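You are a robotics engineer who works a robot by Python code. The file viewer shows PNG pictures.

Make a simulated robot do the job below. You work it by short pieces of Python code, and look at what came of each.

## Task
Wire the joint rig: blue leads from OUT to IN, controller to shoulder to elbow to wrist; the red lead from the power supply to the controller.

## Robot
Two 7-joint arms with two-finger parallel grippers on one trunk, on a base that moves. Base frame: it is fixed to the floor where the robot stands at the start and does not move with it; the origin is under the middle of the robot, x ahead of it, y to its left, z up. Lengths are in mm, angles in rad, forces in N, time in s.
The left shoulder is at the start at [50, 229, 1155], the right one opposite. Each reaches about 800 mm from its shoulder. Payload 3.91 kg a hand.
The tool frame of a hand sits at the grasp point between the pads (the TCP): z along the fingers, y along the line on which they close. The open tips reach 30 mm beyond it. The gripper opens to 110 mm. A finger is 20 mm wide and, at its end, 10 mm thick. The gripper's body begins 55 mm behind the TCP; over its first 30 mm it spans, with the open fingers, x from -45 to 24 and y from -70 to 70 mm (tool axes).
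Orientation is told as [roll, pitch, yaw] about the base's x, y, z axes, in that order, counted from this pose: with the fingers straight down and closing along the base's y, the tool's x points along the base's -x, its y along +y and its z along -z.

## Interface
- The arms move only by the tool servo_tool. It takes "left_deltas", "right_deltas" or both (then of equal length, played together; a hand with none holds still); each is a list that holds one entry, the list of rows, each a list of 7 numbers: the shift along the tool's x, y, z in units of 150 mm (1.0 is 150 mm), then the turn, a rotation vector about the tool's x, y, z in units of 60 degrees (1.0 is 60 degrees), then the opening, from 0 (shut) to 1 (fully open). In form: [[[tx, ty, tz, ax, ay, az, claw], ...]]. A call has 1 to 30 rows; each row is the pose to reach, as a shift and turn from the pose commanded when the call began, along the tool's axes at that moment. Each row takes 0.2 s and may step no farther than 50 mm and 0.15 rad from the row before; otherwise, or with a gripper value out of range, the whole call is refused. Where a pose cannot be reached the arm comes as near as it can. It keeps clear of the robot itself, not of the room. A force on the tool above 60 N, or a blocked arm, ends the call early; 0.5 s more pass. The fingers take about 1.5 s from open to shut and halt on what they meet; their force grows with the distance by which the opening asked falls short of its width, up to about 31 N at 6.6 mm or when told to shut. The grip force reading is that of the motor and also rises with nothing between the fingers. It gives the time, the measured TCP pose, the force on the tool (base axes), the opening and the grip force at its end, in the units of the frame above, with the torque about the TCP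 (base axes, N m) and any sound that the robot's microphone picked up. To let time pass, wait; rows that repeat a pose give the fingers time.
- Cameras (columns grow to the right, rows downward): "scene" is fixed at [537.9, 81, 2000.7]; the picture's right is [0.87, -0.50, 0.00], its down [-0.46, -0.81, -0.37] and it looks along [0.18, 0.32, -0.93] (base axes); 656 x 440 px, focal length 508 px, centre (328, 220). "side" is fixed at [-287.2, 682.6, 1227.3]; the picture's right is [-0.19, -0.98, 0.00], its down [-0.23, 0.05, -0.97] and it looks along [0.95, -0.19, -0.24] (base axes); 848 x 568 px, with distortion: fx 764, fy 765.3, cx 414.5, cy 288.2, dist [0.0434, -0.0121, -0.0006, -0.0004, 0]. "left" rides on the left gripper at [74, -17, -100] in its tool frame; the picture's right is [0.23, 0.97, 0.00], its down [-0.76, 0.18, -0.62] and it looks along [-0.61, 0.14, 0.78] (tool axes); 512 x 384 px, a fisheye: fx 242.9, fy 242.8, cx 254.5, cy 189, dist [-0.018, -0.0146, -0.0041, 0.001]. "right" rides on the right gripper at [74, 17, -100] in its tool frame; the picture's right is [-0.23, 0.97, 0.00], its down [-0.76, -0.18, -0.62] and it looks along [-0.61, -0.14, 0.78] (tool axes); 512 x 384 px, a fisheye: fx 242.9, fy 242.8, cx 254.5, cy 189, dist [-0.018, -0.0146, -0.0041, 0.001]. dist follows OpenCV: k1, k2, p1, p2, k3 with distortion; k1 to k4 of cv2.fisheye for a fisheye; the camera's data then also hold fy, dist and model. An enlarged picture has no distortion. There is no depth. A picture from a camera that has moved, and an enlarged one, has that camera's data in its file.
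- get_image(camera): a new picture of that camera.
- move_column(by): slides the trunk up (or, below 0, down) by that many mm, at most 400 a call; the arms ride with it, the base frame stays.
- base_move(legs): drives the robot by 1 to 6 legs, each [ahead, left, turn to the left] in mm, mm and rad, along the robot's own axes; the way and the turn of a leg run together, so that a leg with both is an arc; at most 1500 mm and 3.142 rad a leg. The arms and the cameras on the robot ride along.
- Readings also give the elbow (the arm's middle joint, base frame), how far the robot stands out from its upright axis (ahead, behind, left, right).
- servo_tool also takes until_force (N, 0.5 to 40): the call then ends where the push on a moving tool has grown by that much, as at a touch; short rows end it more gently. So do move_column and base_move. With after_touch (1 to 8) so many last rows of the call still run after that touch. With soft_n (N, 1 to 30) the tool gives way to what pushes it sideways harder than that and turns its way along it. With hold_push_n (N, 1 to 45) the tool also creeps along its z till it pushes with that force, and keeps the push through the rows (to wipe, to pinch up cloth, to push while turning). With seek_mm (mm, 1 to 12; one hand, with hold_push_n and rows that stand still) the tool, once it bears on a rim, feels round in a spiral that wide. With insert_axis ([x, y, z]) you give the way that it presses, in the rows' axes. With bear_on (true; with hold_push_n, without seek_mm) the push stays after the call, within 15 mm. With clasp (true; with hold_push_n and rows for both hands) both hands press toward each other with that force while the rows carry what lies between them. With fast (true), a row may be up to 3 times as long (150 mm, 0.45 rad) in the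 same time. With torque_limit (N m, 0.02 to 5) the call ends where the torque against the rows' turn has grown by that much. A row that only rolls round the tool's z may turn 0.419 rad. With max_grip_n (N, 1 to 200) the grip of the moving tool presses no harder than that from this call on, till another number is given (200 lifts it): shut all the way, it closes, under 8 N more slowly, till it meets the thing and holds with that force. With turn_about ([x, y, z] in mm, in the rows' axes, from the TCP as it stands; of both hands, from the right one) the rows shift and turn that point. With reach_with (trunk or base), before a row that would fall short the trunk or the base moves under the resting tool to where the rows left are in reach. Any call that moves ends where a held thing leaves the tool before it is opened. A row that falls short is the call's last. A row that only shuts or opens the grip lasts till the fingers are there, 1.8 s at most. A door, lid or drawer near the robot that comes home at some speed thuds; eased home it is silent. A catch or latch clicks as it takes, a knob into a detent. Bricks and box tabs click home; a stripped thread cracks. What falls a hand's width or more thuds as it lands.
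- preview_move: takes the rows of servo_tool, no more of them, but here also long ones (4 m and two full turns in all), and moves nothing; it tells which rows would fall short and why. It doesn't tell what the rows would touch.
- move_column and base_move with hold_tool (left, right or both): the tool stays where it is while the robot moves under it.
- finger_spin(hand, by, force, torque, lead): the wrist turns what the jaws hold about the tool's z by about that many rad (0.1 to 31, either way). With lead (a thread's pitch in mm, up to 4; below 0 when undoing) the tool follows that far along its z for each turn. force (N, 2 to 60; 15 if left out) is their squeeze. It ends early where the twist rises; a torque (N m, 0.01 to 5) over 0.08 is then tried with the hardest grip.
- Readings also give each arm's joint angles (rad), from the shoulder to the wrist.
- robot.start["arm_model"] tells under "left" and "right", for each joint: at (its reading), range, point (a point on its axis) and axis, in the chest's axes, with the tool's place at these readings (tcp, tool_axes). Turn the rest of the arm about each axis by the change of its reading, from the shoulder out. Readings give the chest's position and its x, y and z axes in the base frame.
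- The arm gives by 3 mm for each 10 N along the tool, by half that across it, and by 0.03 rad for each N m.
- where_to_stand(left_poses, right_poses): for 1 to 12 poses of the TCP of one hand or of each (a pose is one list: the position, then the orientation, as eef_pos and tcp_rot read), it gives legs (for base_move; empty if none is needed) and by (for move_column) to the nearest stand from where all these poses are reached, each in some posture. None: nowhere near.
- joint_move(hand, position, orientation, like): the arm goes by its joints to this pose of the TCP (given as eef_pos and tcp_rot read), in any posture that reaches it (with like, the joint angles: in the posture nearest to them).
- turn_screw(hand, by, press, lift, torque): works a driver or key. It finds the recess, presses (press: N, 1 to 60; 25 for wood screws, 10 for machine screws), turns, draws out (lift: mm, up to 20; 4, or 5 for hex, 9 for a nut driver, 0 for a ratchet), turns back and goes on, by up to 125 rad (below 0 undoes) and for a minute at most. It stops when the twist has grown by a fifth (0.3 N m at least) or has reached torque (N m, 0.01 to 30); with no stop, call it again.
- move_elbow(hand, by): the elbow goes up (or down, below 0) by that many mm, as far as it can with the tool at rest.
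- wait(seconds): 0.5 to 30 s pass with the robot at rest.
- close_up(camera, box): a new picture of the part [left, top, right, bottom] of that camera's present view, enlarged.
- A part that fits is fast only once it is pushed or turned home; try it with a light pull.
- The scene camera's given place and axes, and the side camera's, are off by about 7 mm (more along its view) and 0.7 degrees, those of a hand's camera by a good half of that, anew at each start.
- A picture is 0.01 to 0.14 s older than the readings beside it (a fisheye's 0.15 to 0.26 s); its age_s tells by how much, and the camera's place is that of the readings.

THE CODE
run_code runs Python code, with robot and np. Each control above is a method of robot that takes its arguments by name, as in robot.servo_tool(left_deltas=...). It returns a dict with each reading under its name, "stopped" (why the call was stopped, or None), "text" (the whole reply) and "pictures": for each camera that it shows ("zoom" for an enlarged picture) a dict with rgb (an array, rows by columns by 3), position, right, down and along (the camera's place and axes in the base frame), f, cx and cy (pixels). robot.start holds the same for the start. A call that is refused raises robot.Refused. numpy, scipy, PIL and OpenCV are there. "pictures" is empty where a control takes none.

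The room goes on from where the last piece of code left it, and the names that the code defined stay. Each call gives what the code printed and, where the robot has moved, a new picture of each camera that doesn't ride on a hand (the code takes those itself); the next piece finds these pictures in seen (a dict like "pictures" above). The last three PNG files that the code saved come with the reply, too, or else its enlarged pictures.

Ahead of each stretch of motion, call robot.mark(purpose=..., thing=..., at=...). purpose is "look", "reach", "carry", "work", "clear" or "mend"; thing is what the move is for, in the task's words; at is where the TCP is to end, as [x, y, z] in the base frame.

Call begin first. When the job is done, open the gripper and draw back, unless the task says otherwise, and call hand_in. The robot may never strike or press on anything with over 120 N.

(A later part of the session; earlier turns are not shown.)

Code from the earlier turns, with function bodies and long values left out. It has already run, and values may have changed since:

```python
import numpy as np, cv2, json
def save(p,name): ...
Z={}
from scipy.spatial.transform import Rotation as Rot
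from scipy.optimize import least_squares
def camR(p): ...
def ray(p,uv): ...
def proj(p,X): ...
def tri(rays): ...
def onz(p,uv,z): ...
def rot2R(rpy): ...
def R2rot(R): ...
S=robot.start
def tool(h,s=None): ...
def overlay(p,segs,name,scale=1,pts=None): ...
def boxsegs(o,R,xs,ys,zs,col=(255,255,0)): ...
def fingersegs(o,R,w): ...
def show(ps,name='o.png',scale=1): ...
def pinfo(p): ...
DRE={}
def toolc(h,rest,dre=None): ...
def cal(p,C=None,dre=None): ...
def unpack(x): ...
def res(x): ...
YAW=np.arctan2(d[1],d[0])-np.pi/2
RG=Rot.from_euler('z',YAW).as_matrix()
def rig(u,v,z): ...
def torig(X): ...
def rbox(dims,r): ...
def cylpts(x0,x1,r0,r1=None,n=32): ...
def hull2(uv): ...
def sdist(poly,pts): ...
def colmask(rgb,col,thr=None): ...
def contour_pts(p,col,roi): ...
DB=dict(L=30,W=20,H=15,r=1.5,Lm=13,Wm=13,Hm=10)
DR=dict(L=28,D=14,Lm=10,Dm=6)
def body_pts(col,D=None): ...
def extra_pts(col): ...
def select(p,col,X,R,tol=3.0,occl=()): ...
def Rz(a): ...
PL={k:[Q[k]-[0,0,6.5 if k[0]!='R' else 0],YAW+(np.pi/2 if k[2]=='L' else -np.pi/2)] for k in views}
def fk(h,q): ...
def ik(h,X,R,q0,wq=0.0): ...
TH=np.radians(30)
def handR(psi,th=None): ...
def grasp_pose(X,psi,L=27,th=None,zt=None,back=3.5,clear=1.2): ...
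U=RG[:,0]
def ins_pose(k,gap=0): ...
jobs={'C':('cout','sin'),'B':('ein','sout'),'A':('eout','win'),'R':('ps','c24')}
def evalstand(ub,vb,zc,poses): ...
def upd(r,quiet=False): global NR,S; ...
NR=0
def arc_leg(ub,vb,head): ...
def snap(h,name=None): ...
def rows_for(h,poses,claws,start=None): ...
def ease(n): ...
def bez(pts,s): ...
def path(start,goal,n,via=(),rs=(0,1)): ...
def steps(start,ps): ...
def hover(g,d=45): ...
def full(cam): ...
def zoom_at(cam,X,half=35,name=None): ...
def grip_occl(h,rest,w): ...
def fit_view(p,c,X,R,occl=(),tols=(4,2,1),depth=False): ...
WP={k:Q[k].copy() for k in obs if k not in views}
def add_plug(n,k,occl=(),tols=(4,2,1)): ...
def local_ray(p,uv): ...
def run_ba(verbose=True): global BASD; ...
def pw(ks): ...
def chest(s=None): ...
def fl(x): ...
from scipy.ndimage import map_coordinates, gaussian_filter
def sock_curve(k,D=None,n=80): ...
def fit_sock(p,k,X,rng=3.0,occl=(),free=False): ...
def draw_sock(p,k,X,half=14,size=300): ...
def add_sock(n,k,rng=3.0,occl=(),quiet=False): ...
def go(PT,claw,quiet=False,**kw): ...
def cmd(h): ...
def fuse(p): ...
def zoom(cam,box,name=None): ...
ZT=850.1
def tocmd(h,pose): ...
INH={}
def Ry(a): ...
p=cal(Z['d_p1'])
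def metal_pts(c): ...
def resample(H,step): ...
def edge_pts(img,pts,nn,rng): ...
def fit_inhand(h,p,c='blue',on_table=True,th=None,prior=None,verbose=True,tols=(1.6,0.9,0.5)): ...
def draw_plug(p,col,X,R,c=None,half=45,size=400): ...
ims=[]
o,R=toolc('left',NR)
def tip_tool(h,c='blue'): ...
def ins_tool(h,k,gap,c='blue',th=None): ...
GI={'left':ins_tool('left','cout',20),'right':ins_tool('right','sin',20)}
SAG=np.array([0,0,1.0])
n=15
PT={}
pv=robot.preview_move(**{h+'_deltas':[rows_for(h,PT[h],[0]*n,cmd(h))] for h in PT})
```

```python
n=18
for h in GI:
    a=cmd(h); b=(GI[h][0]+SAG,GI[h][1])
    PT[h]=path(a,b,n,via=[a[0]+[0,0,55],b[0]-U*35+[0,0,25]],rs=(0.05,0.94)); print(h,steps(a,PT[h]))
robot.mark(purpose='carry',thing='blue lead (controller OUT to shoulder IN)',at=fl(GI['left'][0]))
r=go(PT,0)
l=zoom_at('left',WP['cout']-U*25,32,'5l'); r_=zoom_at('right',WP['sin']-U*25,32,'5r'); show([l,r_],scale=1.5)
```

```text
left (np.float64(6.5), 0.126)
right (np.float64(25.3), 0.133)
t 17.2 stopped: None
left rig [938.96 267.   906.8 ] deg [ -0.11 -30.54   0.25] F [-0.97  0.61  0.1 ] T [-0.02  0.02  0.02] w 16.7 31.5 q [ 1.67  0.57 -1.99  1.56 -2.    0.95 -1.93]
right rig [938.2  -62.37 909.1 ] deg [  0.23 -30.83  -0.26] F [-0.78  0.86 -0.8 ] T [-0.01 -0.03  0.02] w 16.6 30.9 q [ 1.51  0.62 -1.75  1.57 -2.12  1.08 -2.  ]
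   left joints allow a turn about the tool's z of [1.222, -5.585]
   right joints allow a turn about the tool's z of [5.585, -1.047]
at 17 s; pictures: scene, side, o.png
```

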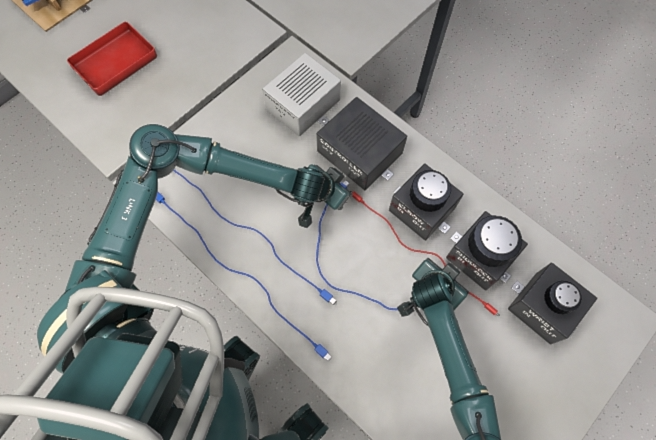

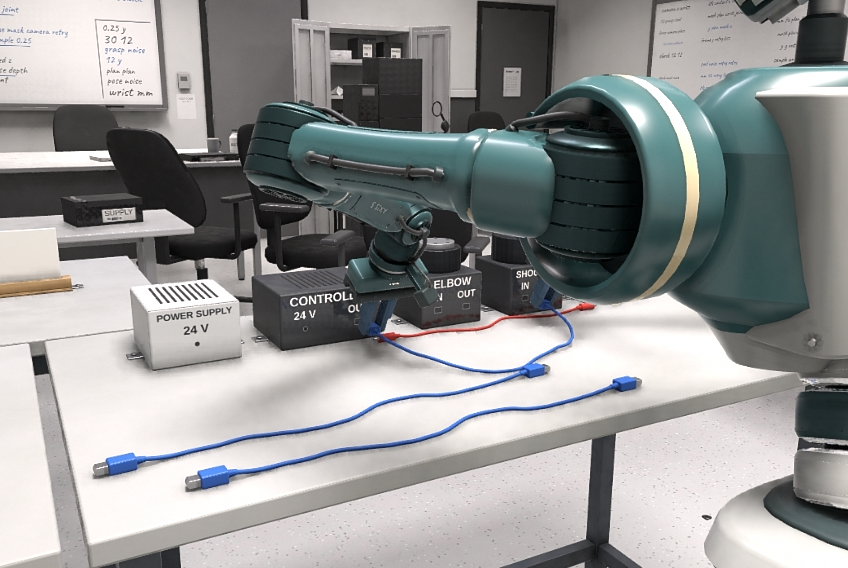

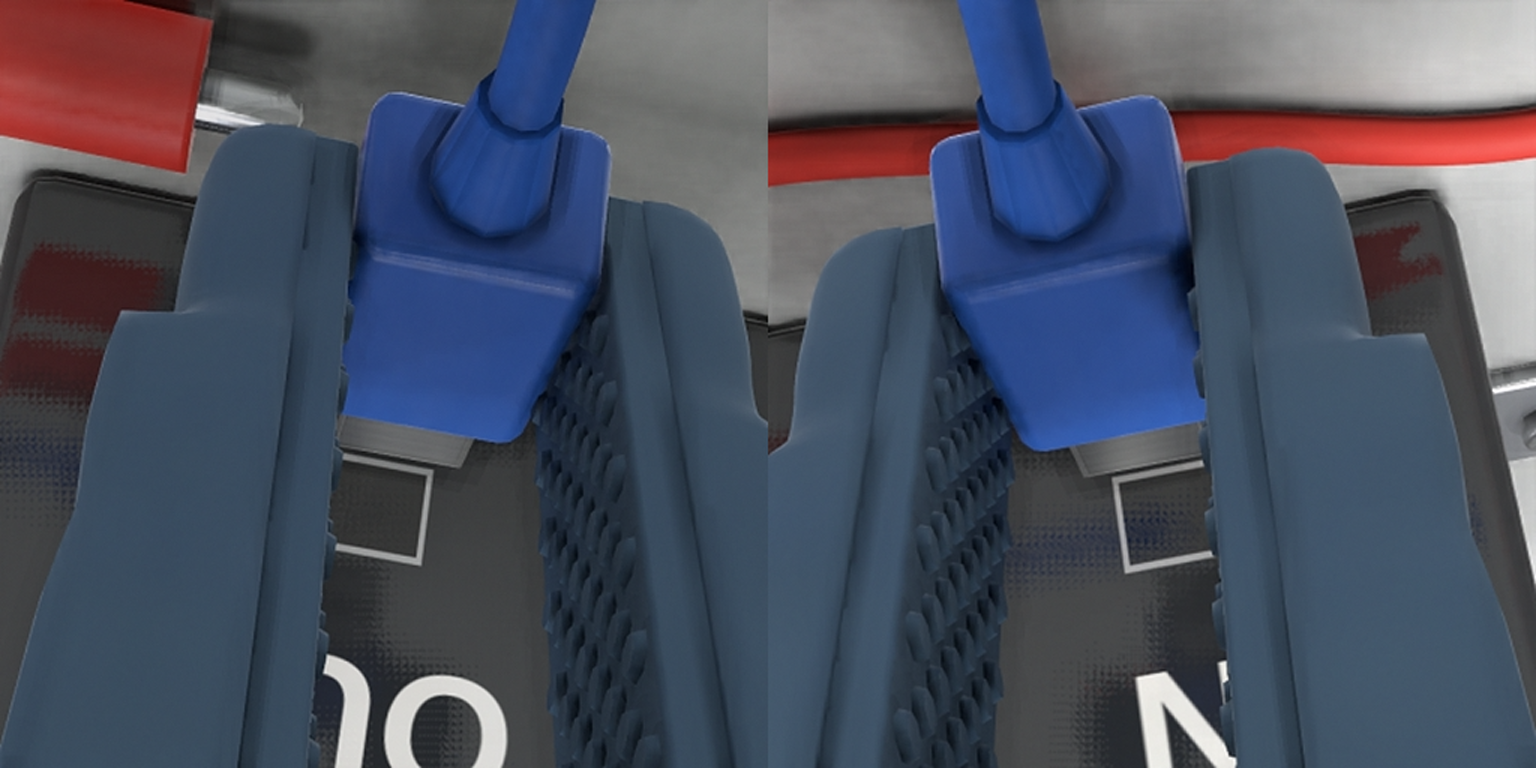

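```python
def held_occl(h,c='blue'):
    o,R=toolc(h,NR); Xt,Rt=INH[h]; return grip_occl(h,NR,S[h+'_grip_width'])+[o+R@Xt+E@(R@Rt).T for E in(body_pts(c),metal_pts(c))]
def align(h,k,others=(),c='blue',th=None,name=None):
    n=name or f'{NR}{h}{k}'
    if n not in Z: zoom_at(h,WP[k]-U*25,32,n)
    INH[h],im=fit_inhand(h,Z[n],c,on_table=False,th=th,prior=INH[h],tols=(1.0,0.6,0.4))
    ims=[draw for draw in [add_sock(n,k,occl=held_occl(h,c))]]
    for k2 in others:
        n2=f'{NR}{h}{k2}'; zoom_at(h,WP[k2],20,n2); ims.append(add_sock(n2,k2,occl=held_occl(h,c)))
    ims+=[np.zeros_like(ims[0])]*(2-len(ims))
    return np.hstack([im,np.vstack(ims[:2])])
def tip_err(h,k,c='blue'):
    o,R=toolc(h,NR); return torig(o+R@tip_tool(h,c)-WP[k])
ims=[align('left','cout',['c24'],name='5l'),align('right','sin',['sout'],name='5r')]
run_ba(False); show(ims)
for h,k in(('left','cout'),('right','sin')): print(h,'tip - socket',tip_err(h,k),'true-cmd',torig(toolc(h,NR)[0]-cmd(h)[0]),DRE[NR,h])
pw(['cout','sin'])
```

```text
left in hand d [ 0.06 -0.    0.03] pitch deg -0.16 n 94 29 rms mm 0.09 rig [950.88 265.67 882.02]
5l cout shift [ 0.    0.01 -0.09] score 7.6 0.4625
5leftc24 c24 shift [-0.   -1.   -0.33] score 8.7 1.0
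right in hand d [0.   0.14 0.02] pitch deg -0.91 n 97 30 rms mm 0.11 rig [949.46 -61.66 883.4 ]
5r sin shift [ 0.   -0.06  0.58] score 8.4 0.3375
5rightsout sout shift [0.   0.53 0.73] score 8.8 0.4125
ba rms 0.78 worst [('3side', 'tool', np.float64(3.3)), ('3side', 'tool', np.float64(2.7)), ('3leftC_L', 'tool', np.float64(1.8)), ('3rightC_R', 'tool', np.float64(1.8))]
left tip - socket [-21.07   0.3    0.66] true-cmd [-0.65  0.34 -0.52] [-0.63 -0.05  0.47  0.73  0.13  0.18]
right tip - socket [-21.77  -0.2    1.44] true-cmd [-1.32 -0.52 -0.1 ] [-0.31 -0.24 -0.32  0.14  0.21 -0.23]
cout [999.14 265.63 881.68] [0.39 0.36 0.36]
sin [998.67 -61.69 881.62] [0.45 0.37 0.37]
at 17 s; pictures: o.png
```

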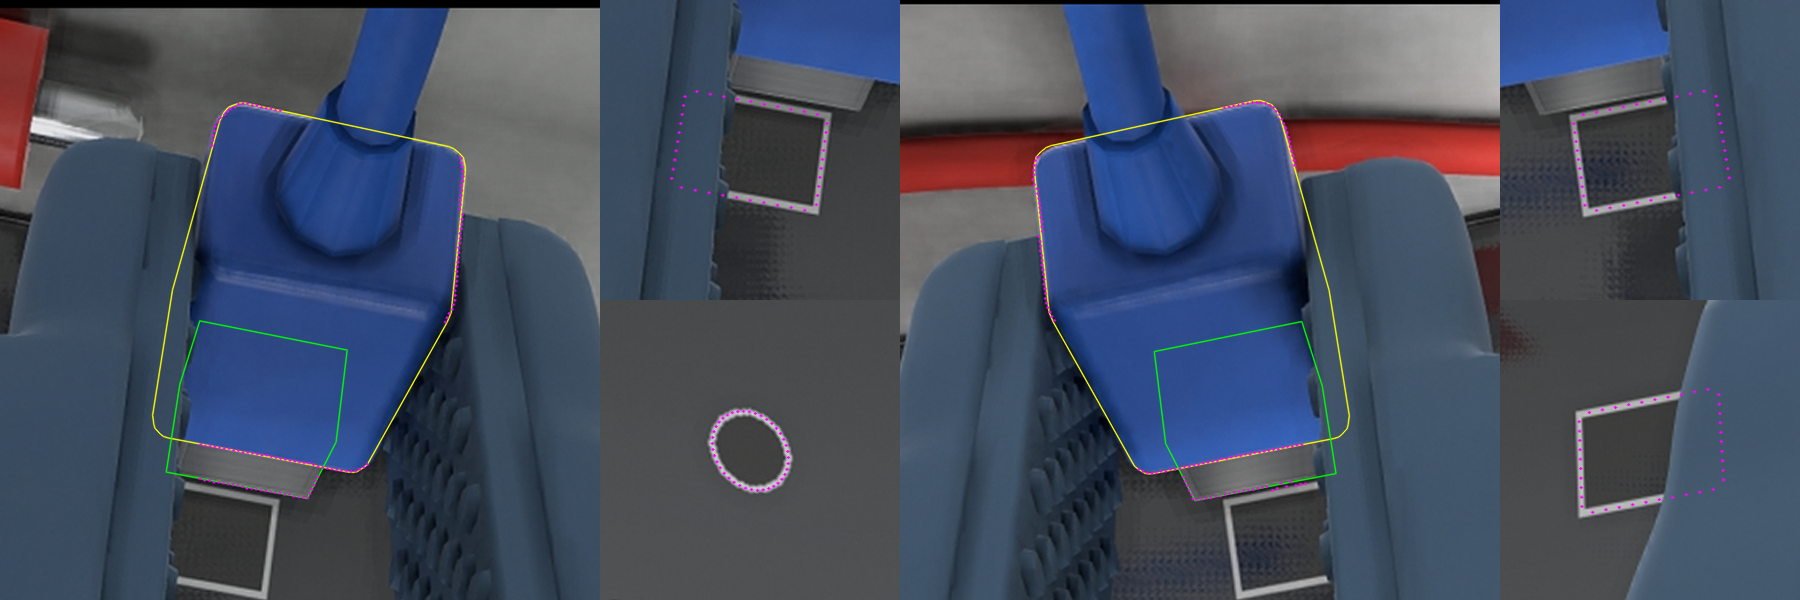

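```python
def ins_rows(h,k,c='blue',over=2.5,fine=2.0):
    e=tip_err(h,k,c); o,R=cmd(h); D=DB if c=='blue' else DR
    base=o-RG@e   # commanded TCP with the tip at the socket's mouth
    ds=list(np.linspace(e[0],-2,5)[1:])+list(np.arange(-2+fine,D['Lm']+over+.01,fine))
    ps=[]
    for i,d in enumerate(ds):
        f=max(0,1-(i+1)/2); ps.append((base+U*d+f*(RG@np.array([0,e[1],e[2]])),R))
    return ps
robot.mark(purpose='work',thing='blue lead into controller OUT',at=fl(ins_tool('left','cout',-14.3)[0]))
ps=ins_rows('left','cout'); print([torig(p[0]) for p in ps][::3],len(ps))
r=go({'left':ps},0,until_force=18); print(r['text'])
l=zoom_at('left',WP['cout']-U*12,32,'6l'); print(tip_err('left','cout'))
show([l,zoom_at('side',WP['cout'],50)],scale=1.3)
```

```text
[array([943.24, 265.53, 907.27]), array([957.54, 265.38, 906.94]), array([963.54, 265.38, 906.94]), array([969.54, 265.38, 906.94]), array([975.54, 265.38, 906.94])] 13
t 20.2 stopped: None
left rig [971.95 264.83 907.  ] deg [ -0.   -30.08   0.31] F [-9.76  1.6   3.  ] T [0.02 0.15 0.08] w 16.7 30.6 q [ 1.64  0.49 -1.96  1.37 -1.92  0.93 -2.06]
right rig [938.12 -61.61 907.9 ] deg [  0.17 -31.    -0.15] F [-0.07  0.12  0.1 ] T [ 0.02 -0.01 -0.01] w 16.6 31.1 q [ 1.51  0.62 -1.75  1.57 -2.12  1.08 -2.  ]
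   left joints allow a turn about the tool's z of [0.873, -5.76]
   heard snap
time: 20.2
left_eef_pos: [853.2, 535.6, 907.0]
left_tcp_rot: [0.0, -0.525, 0.3]
left_wrist_force: [-9.8, -1.3, 3.0]
left_ft_torque: [-0.02, 0.15, 0.08]
left_grip_width: 16.7
left_grip_force: 30.6
left_joint angles: [1.642, 0.494, -1.962, 1.372, -1.918, 0.929, -2.061]
left_elbow: [508.3, 639.4, 1168.1]
right_eef_pos: [915.6, 213.4, 907.9]
right_tcp_rot: [0.003, -0.541, 0.292]
right_wrist_force: [-0.1, 0.1, 0.1]
right_ft_torque: [0.02, 0.0, -0.01]
right_grip_width: 16.6
right_grip_force: 31.1
right_joint angles: [1.513, 0.62, -1.752, 1.567, -2.115, 1.08, -2.002]
right_elbow: [712.7, -85.6, 1135.9]
left joints allow a turn about the tool's z of: [0.873, -5.76]
trunk travel left (down, up): [-375.0, 128.0]
robot x, y, heading: [298.4, 195.0, 0.296]
stands out: [654.0, 295.0, 433.0, 460.0]
chest position: [298.9, 198.2, 1154.8]
chest axes: [[0.9565, 0.2917, 0.0011], [-0.2917, 0.9565, 0.0], [-0.001, -0.0003, 1.0]]
heard: snap
[13.15 -0.77  0.3 ]
at 20 s; pictures: scene, side, o.png
```

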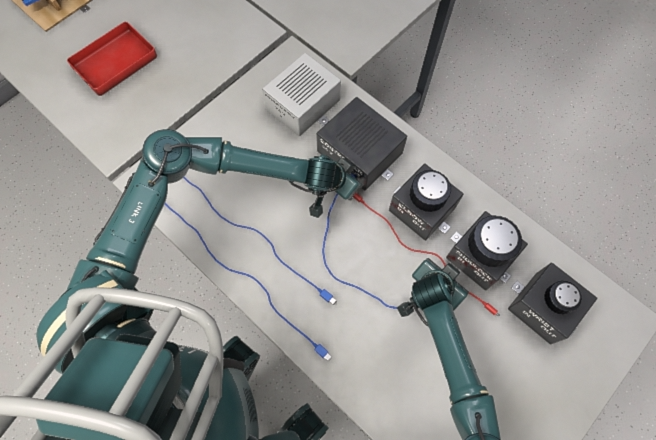

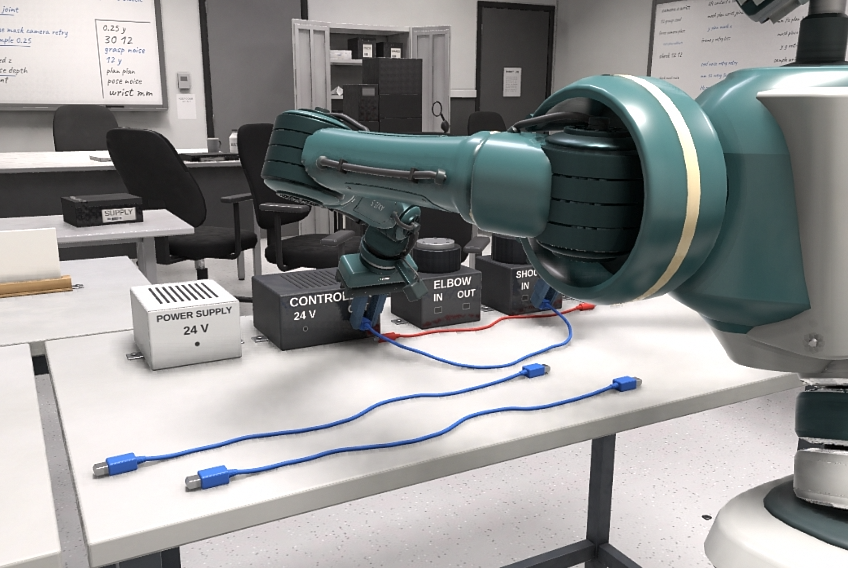

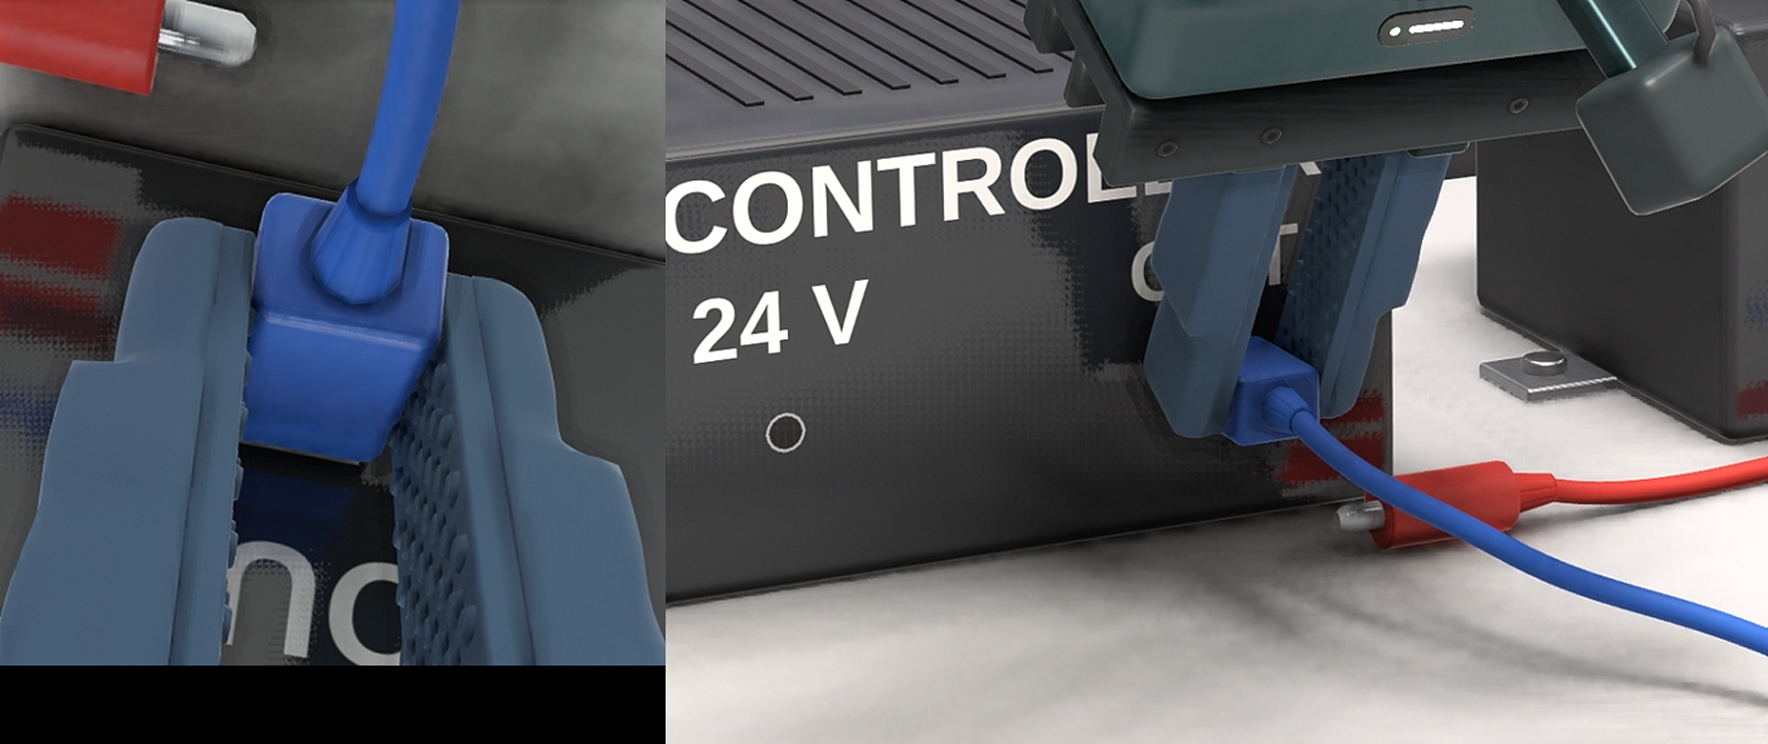

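```python
def tip_err(h,k,c='blue',rest=None):
    o,R=toolc(h,NR if rest is None else rest); return torig(o+R@tip_tool(h,c)-WP[k])
def ins_rows(h,k,c='blue',depth=16.0,fine=2.0,rest=None):
    e=tip_err(h,k,c,rest); o,R=cmd(h)
    base=o-RG@e; n=int(round((depth+2)/fine))
    ds=list(np.linspace(e[0],-2,5)[1:])+list(np.linspace(-2,depth,n+1)[1:])
    return [(base+U*d+max(0,1-(i+1)/2)*(RG@np.array([0,e[1],e[2]])),R) for i,d in enumerate(ds)]
robot.mark(purpose='work',thing='blue lead into shoulder IN',at=fl(ins_tool('right','sin',-13.5)[0]))
r=go({'right':ins_rows('right','sin',rest=5)},0,until_force=18)
r_=zoom_at('right',WP['sin']-U*12,32); print(tip_err('right','sin'))
show([r_])
```

```text
t 23.3 stopped: None
left rig [972.14 264.77 907.  ] deg [  0.   -30.14   0.31] F [-6.86  0.83  0.9 ] T [0.05 0.15 0.02] w 16.7 31.7 q [ 1.64  0.49 -1.96  1.37 -1.92  0.93 -2.06]
right rig [972.23 -61.82 907.5 ] deg [  0.17 -30.31  -0.32] F [-9.3  0.   0.8] T [-0.02  0.25 -0.05] w 16.6 31.5 q [ 1.5   0.54 -1.74  1.38 -2.04  1.04 -2.12]
   right joints allow a turn about the tool's z of [5.76, -0.873]
   heard snap
[12.05  0.03  0.4 ]
at 23 s; pictures: scene, side, o.png
```

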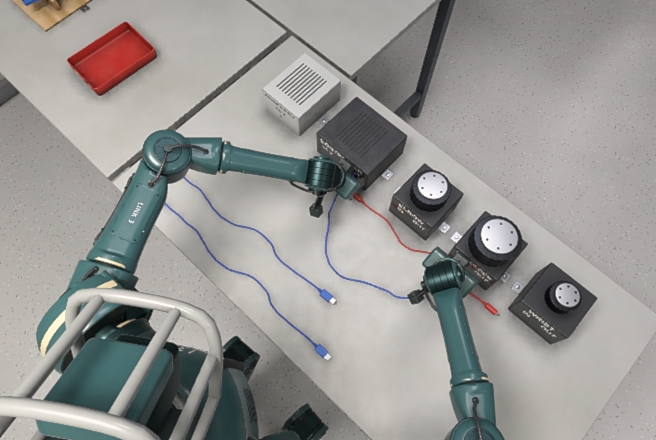

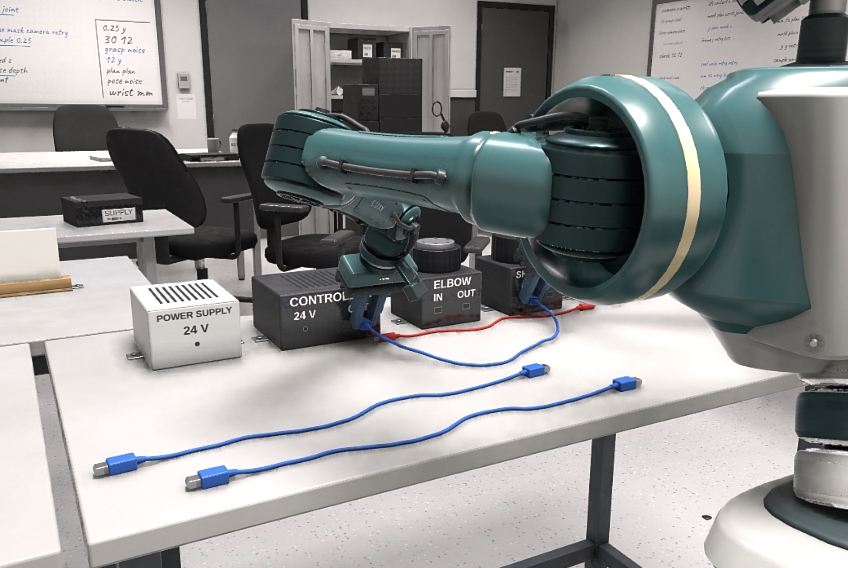

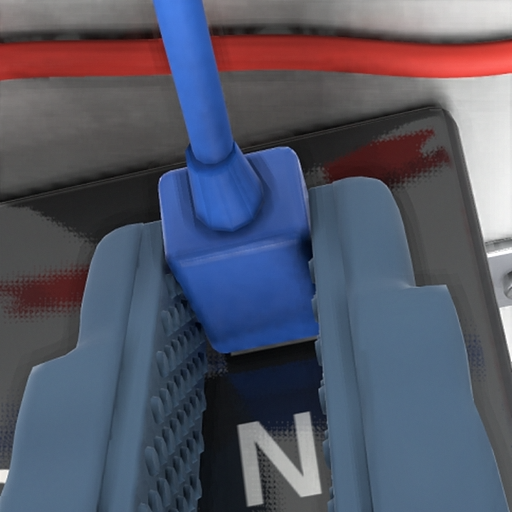

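```python
def pull(hs,f=4.0):
    PT={}
    for h in hs:
        push=-torig(S[h+'_wrist_force'])[0]; d=(push+f)/3.4; o,R=cmd(h)
        PT[h]=[(o-U*d*s,R) for s in(.5,1,1)]
    return go(PT,0)
robot.mark(purpose='work',thing='blue lead: light pull on both plugs',at=fl(tool('left')[0]-U*1))
r=pull(['left','right'])
show([zoom_at('left',WP['cout']-U*12,25),zoom_at('right',WP['sin']-U*12,25)])
print(tip_err('left','cout'),tip_err('right','sin'))
```

```text
t 23.9 stopped: None
left rig [971.98 264.92 906.8 ] deg [ -0.11 -30.42   0.2 ] F [ 0.59 -0.81 -0.3 ] T [0.02 0.07 0.02] w 16.7 30.6 q [ 1.64  0.5  -1.96  1.38 -1.93  0.93 -2.05]
right rig [972.07 -61.98 907.2 ] deg [  0.23 -30.6   -0.26] F [-0.77  0.55  0.1 ] T [-0.    0.09  0.  ] w 16.6 31.3 q [ 1.5   0.55 -1.74  1.4  -2.06  1.04 -2.11]
   left joints allow a turn about the tool's z of [1.047, -5.585]
   right joints allow a turn about the tool's z of [5.76, -0.873]
[13.01 -0.63  0.32] [12.13  0.89 -0.1 ]
at 24 s; pictures: scene, side, o.png
```

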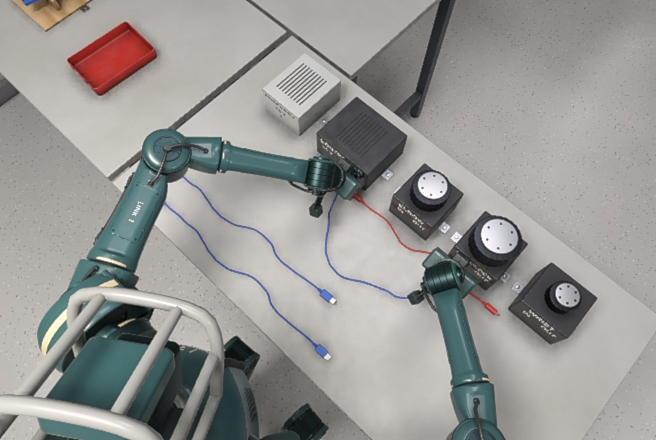

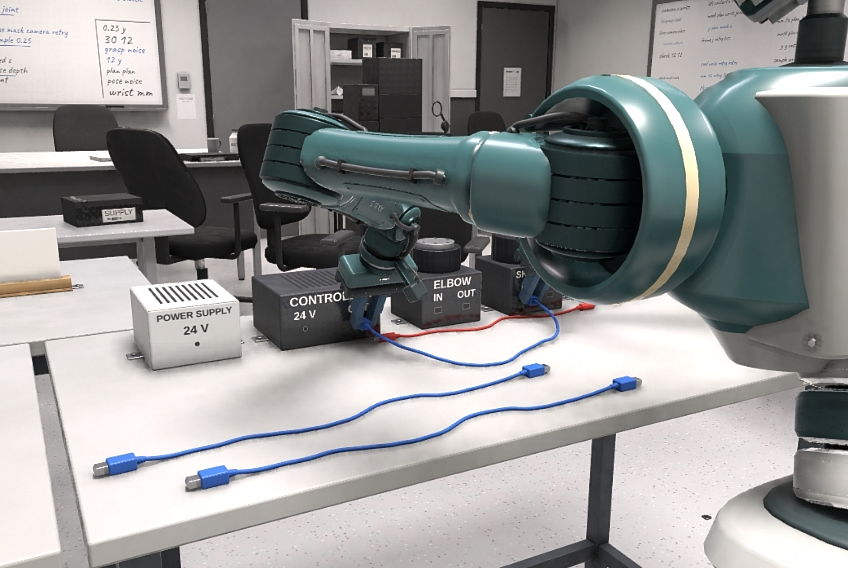

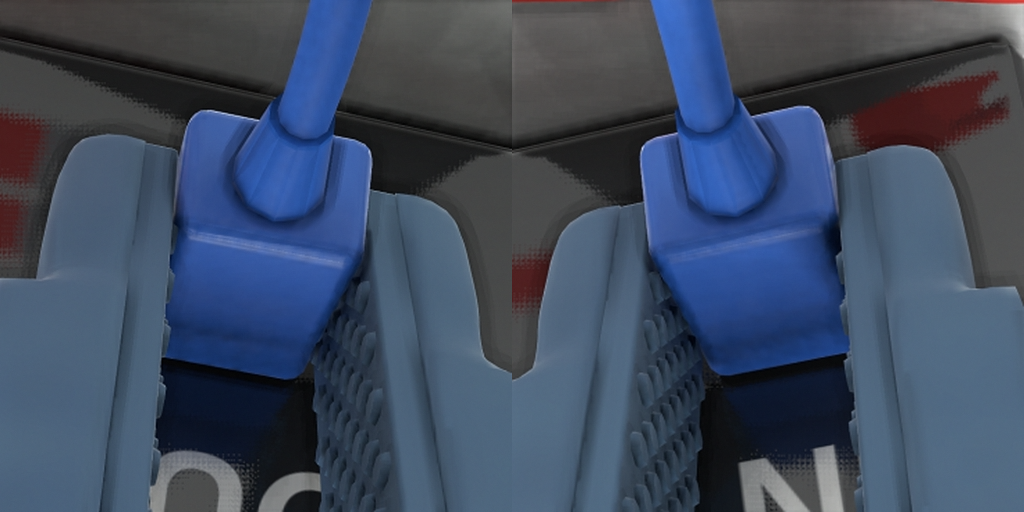

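```python
def pull(hs,f=4.0,k=2.25):
    PT={}
    for h in hs:
        push=-torig(S[h+'_wrist_force'])[0]; d=(push+f)/k; o,R=cmd(h)
        PT[h]=[(o-U*d*s,R) for s in((.5,1,1) if d>3 else (1,1))]
    return go(PT,0)
r=pull(['left','right'])
show([zoom_at('left',WP['cout']-U*12,25),zoom_at('right',WP['sin']-U*12,25)])
print(tip_err('left','cout'),tip_err('right','sin'))
```

```text
t 24.4 stopped: None
left rig [971.88 264.95 906.7 ] deg [ -0.11 -30.6    0.31] F [ 1.63 -0.49 -0.9 ] T [ 0.01 -0.04  0.03] w 16.7 31.4 q [ 1.64  0.5  -1.96  1.39 -1.94  0.92 -2.04]
right rig [971.88 -61.93 907.  ] deg [  0.23 -31.    -0.26] F [ 2.78  0.2  -1.3 ] T [ 0.06 -0.03  0.  ] w 16.6 30.8 q [ 1.5   0.55 -1.74  1.41 -2.06  1.04 -2.1 ]
   left joints allow a turn about the tool's z of [1.047, -5.585]
   right joints allow a turn about the tool's z of [5.585, -1.047]
[12.72 -0.58  0.32] [11.93  0.81  0.73]
at 24 s; pictures: scene, side, o.png
```

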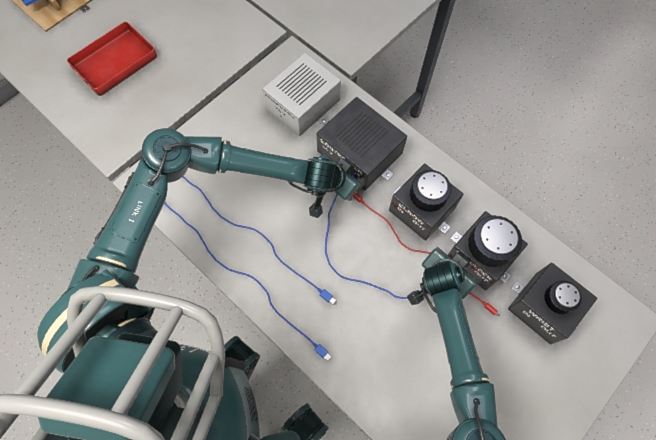

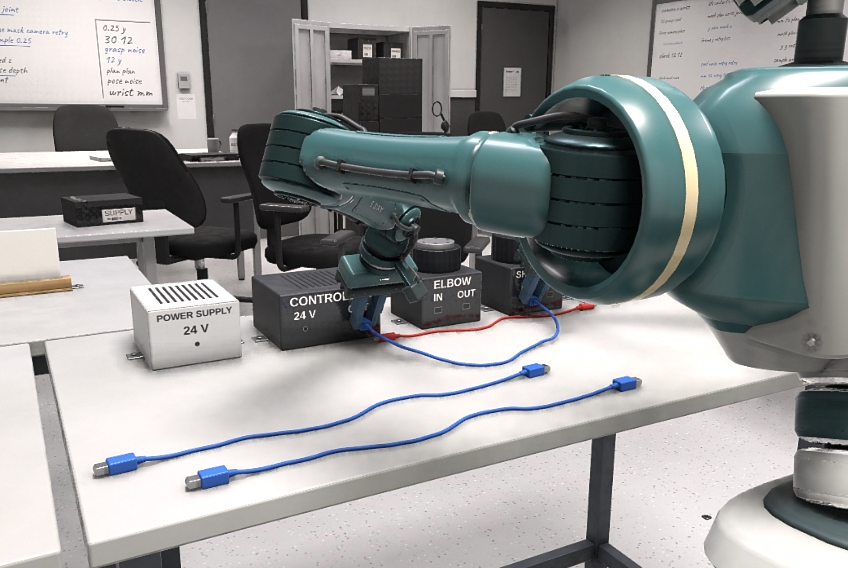

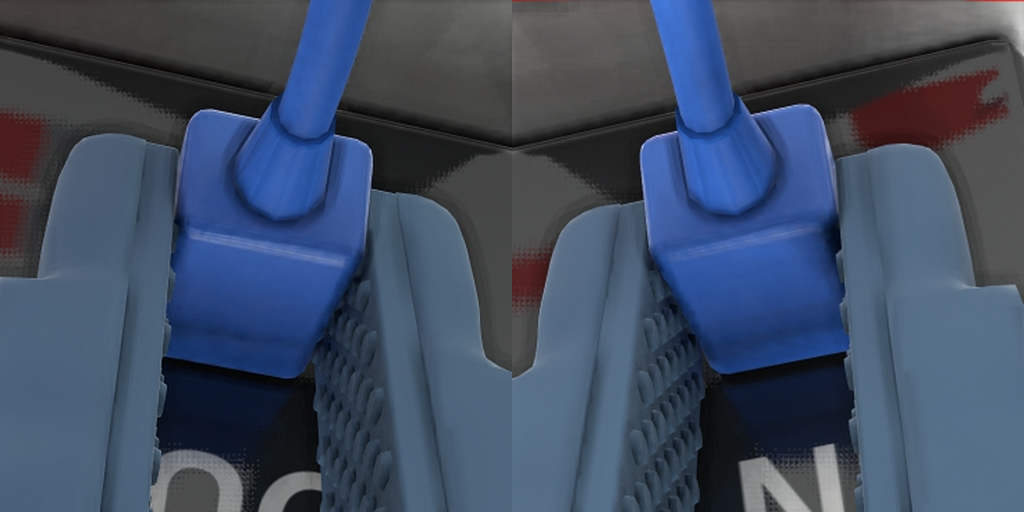

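```python
def leave_path(h,goal,n,up=60):
    a=cmd(h); z=a[1][:,2]
    return path(a,goal,n,via=[a[0]-z*70+[0,0,up],goal[0]+[0,0,up+20]],rs=(0.12,0.97))
def carry_path(a,b,n,lift=55,rs=(0.05,0.94)): return path(a,b,n,via=[a[0]+[0,0,lift],b[0]-U*35+[0,0,lift*0.45]],rs=rs)
def nominal_ins(k,gap): return WP[k]-U*(gap+40.3)+[0,0,25.4],handR(YAW)
def preview(PT):
    n=len(next(iter(PT.values())))
    return robot.preview_move(**{h+'_deltas':[rows_for(h,PT[h],[0.29]*n,cmd(h))] for h in PT})['text']
def plan_job(j):
    G={h:grasp_pose(WP[j+'_'+h[0].upper()],PL[j+'_'+h[0].upper()][1],clear=1.4) for h in('left','right')}
    PT={h:leave_path(h,hover(G[h]),12)+[G[h]]+carry_path(G[h],nominal_ins(k,20),12)+[nominal_ins(k,-16)] for h,k in zip(G,jobs[j])}
    return G,PT
G,PT=plan_job('B'); print(preview(PT))
for i in range(len(PT['left'])): print(i+1,torig(PT['left'][i][0]),torig(PT['right'][i][0]),np.degrees(R2rot(RG.T@PT['left'][i][1]))[2].round(),np.linalg.norm(PT['left'][i][0]-PT['right'][i][0]).round())
```

```text
every row is in reach
1 [965.39 267.29 921.35] [965.31 -60.36 921.67] -0.0 328.0
2 [953.52 277.15 940.7 ] [954.08 -55.01 940.98] -0.0 332.0
3 [933.11 300.29 960.7 ] [935.25 -42.45 960.92] 8.0 343.0
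4 [903.7  338.99 977.54] [908.54 -21.45 977.71] 18.0 360.0
5 [867.06 391.35 988.54] [875.59   6.96 988.66] 30.0 384.0
6 [826.93 451.65 992.32] [839.73  39.68 992.4 ] 42.0 412.0
7 [788.08 511.95 988.87] [805.17  72.4  988.92] 54.0 440.0
8 [755.09 564.31 979.36] [775.91 100.8  979.39] 66.0 464.0
9 [731.06 603.01 965.84] [754.65 121.8  965.85] 76.0 482.0
10 [716.85 626.15 950.87] [742.09 134.36 950.88] 85.0 492.0
11 [710.84 636.01 937.21] [736.78 139.71 937.21] 92.0 497.0
12 [709.67 637.93 927.46] [735.76 140.75 927.46] 94.0 498.0
13 [708.83 651.4  882.48] [736.57 127.27 882.48] 94.0 525.0
14 [709.84 648.66 889.09] [737.43 126.02 889.09] 94.0 523.0
15 [715.03 634.56 898.04] [741.88 119.54 898.04] 88.0 516.0
16 [727.33 601.45 907.45] [752.43 104.34 907.45] 79.0 498.0
17 [748.15 546.08 915.69] [770.33  78.92 915.7 ] 69.0 468.0
18 [776.8  471.18 921.62] [795.03  44.54 921.63] 58.0 427.0
19 [810.64 384.91 924.67] [824.3    4.94 924.68] 46.0 380.0
20 [845.73 298.64 924.84] [854.84 -34.67 924.85] 35.0 333.0
21 [877.97 223.74 922.6 ] [883.12 -69.05 922.62] 24.0 293.0
22 [904.09 168.37 918.75] [906.33 -94.47 918.77] 14.0 263.0
23 [922.5  135.26 914.25] [ 922.98 -109.67  914.27] 5.0 245.0
24 [933.47 121.16 910.05] [ 933.21 -116.15  910.07] 0.0 237.0
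25 [938.69 118.42 907.04] [ 938.28 -117.4   907.06] 0.0 236.0
26 [974.69 118.42 907.04] [ 974.28 -117.4   907.06] 0.0 236.0
at 24 s; pictures: scene, side
```

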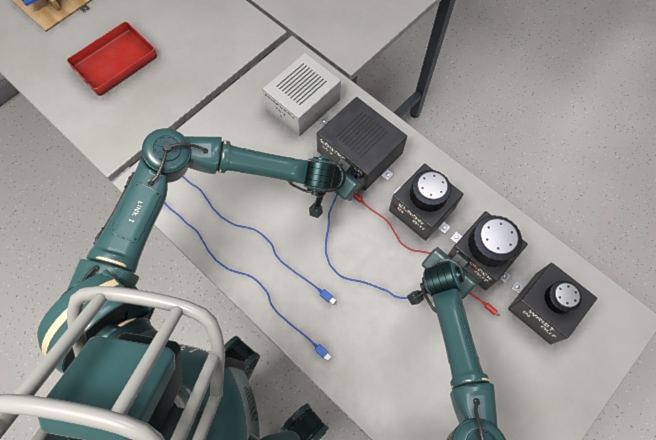

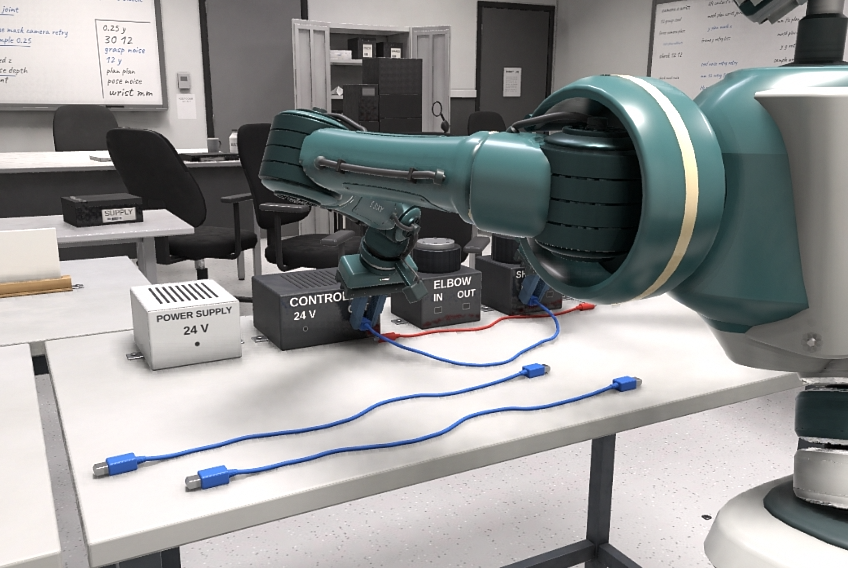

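```python
def release(hs,thing,w=.29):
    PT={}
    for h in hs:
        o,R=cmd(h); d=-R[:,2]*0.6+np.array([0,0,.48])
        PT[h]=[(o,R)]+[(o+d*s,R) for s in(6,18,34)]
    robot.mark(purpose='clear',thing=thing,at=fl(PT[hs[0]][-1][0]))
    return go(PT,w,quiet=True)
r=release(['left','right'],'blue lead (controller to shoulder)'); print(r['stopped'],r['left_grip_width'],r['right_grip_width'],r.get('heard'))
show([zoom_at('left',WP['cout']-U*12,35),zoom_at('right',WP['sin']-U*12,35)],'o2.png')
def reach_path(h,goal,n,up=50):
    a=cmd(h); return path(a,goal,n,via=[a[0]-U*45+[0,0,up],goal[0]+[0,0,up+20]],rs=(0.03,0.97))
n=17
PT={h:reach_path(h,hover(G[h]),n) for h in G}
for h in G: print(steps(cmd(h),PT[h]))
robot.mark(purpose='reach',thing='blue lead (shoulder to elbow)',at=fl(G['left'][0]))
r=go(PT,.29)
def look_plugs(j,hs=('left','right')):
    row=[]
    for h in hs:
        k=j+'_'+h[0].upper(); n=f'{NR}{h}{k}'; zoom_at(h,(WP[k]+tool(h)[0]+tool(h)[1][:,2]*30)/2,32,n)
        row.append(add_plug(n,k,occl=grip_occl(h,NR,S[h+'_grip_width'])))
    run_ba(False)
    for h in hs:
        k=j+'_'+h[0].upper(); print(k,torig(WP[k]),'true-cmd',torig(toolc(h,NR)[0]-cmd(h)[0]))
        row.append(cv2.resize(overlay(cal(Z[f'{NR}{h}{k}']),fingersegs(*toolc(h,NR),S[h+'_grip_width'])+boxsegs(WP[k],Rz(PL[k][1]),(-13.5,13.5),(-8.5,8.5),(-7,7),(255,0,0)),None),(450,450)))
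    show(row)
look_plugs('B')
```

```text
None 32.0 31.8 None
(np.float64(50.9), 0.135)
(np.float64(33.3), 0.125)
Traceback (most recent call last):
  File "code42", line 17, in <module>
    r=go(PT,.29)
  File "code27", line 33, in go
    r=robot.servo_tool(**a,**kw)
Refused: row 9 steps farther than a row can; nothing moved
at 26 s; pictures: scene, side, o2.png
```

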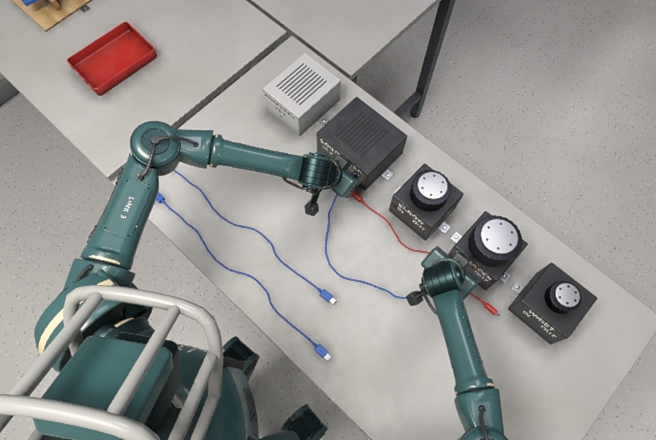

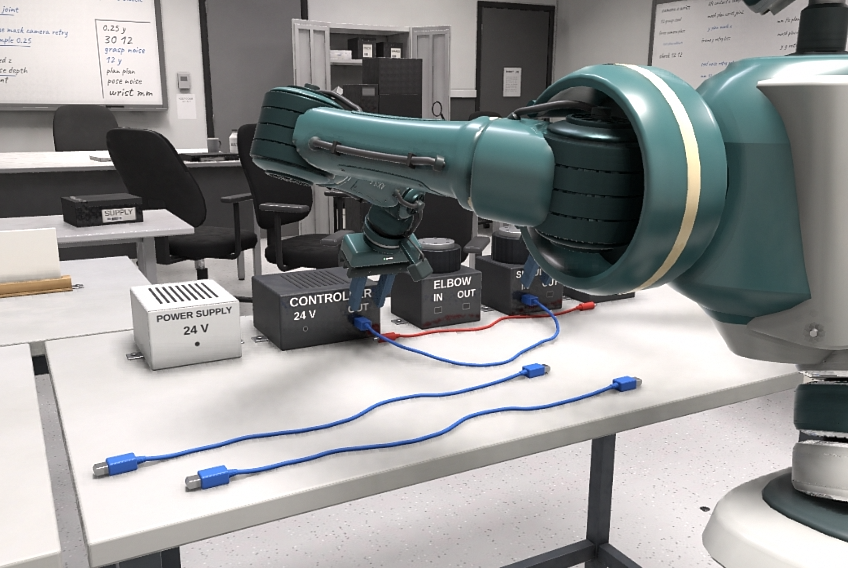

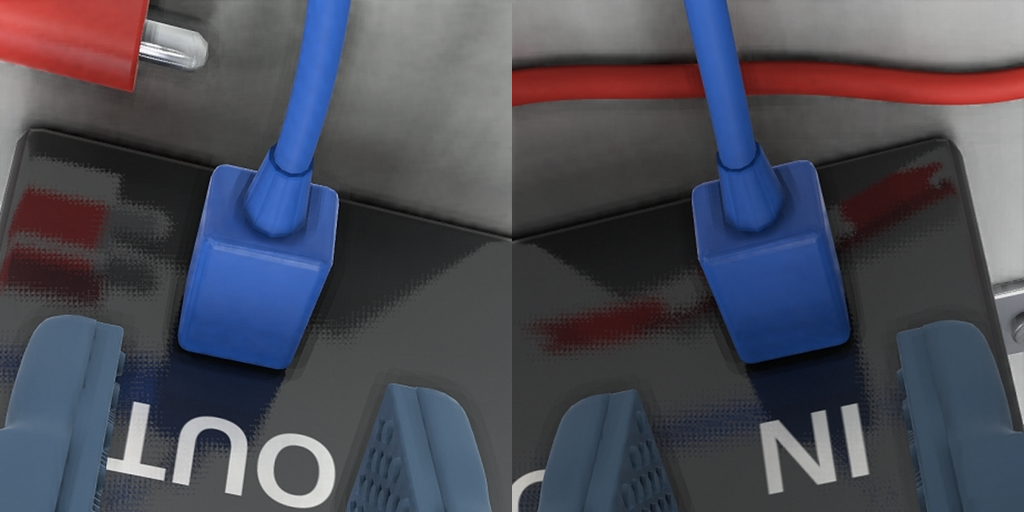

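```python
def auto(make,n0=8,lin=44,ang=0.135):
    for n in range(n0,31):
        PT=make(n)
        if all(steps(cmd(h),PT[h])[0]<=lin and steps(cmd(h),PT[h])[1]<=ang for h in PT): return PT
    raise RuntimeError('too long')
def look_plugs(j,hs=('left','right')):
    row=[]
    for h in hs:
        k=j+'_'+h[0].upper(); n=f'{NR}{h}{k}'; zoom_at(h,(WP[k]+tool(h)[0]+tool(h)[1][:,2]*30)/2,32,n)
        row.append(add_plug(n,k,occl=grip_occl(h,NR,S[h+'_grip_width'])))
    run_ba(False)
    for h in hs:
        k=j+'_'+h[0].upper(); print(k,torig(WP[k]),'true-cmd',torig(toolc(h,NR)[0]-cmd(h)[0]))
        row.append(cv2.resize(overlay(cal(Z[f'{NR}{h}{k}']),fingersegs(*toolc(h,NR),S[h+'_grip_width'])+boxsegs(WP[k],Rz(PL[k][1]),(-13.5,13.5),(-8.5,8.5),(-7,7),(255,0,0)),None),(450,450)))
    show(row)
PT=auto(lambda n:{h:reach_path(h,hover(G[h]),n) for h in G}); print(len(PT['left']))
robot.mark(purpose='reach',thing='blue lead (shoulder to elbow)',at=fl(G['left'][0]))
r=go(PT,.29)
look_plugs('B')
```

```text
20
t 30.3 stopped: None
left rig [708.34 635.94 928.1 ] deg [  0.   -29.91  93.3 ] F [-0.04  0.22  0.6 ] T [-0.02 -0.04  0.01] w 32.0 0.1 q [ 1.86  1.48 -2.11  1.88 -2.08  1.58 -1.05]
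right rig [734.69 140.35 927.6 ] deg [  0.11 -30.14 -86.43] F [-0.44 -0.08 -0.5 ] T [-0.02 -0.02 -0.03] w 31.8 0.1 q [ 1.64 -0.18 -1.88  1.36 -1.49  1.8  -0.11]
   left joints allow a turn about the tool's z of [1.92, -4.014]
   right joints allow a turn about the tool's z of [3.142, -2.793]
11leftB_L B_L shift [-0.08 -1.59 -1.85] rms 1.12 414
11rightB_R B_R shift [ 1.05  1.03 -1.29] rms 1.01 414
ba rms 0.77 worst [('3side', 'tool', np.float64(3.4)), ('3side', 'tool', np.float64(2.7)), ('3leftC_L', 'tool', np.float64(1.7)), ('3rightC_R', 'tool', np.float64(1.6))]
B_L [708.1  664.52 856.65] true-cmd [-1.31 -0.74  1.5 ]
B_R [737.75 113.59 856.53] true-cmd [-1.14 -1.25  0.81]
at 30 s; pictures: scene, side, o.png
```

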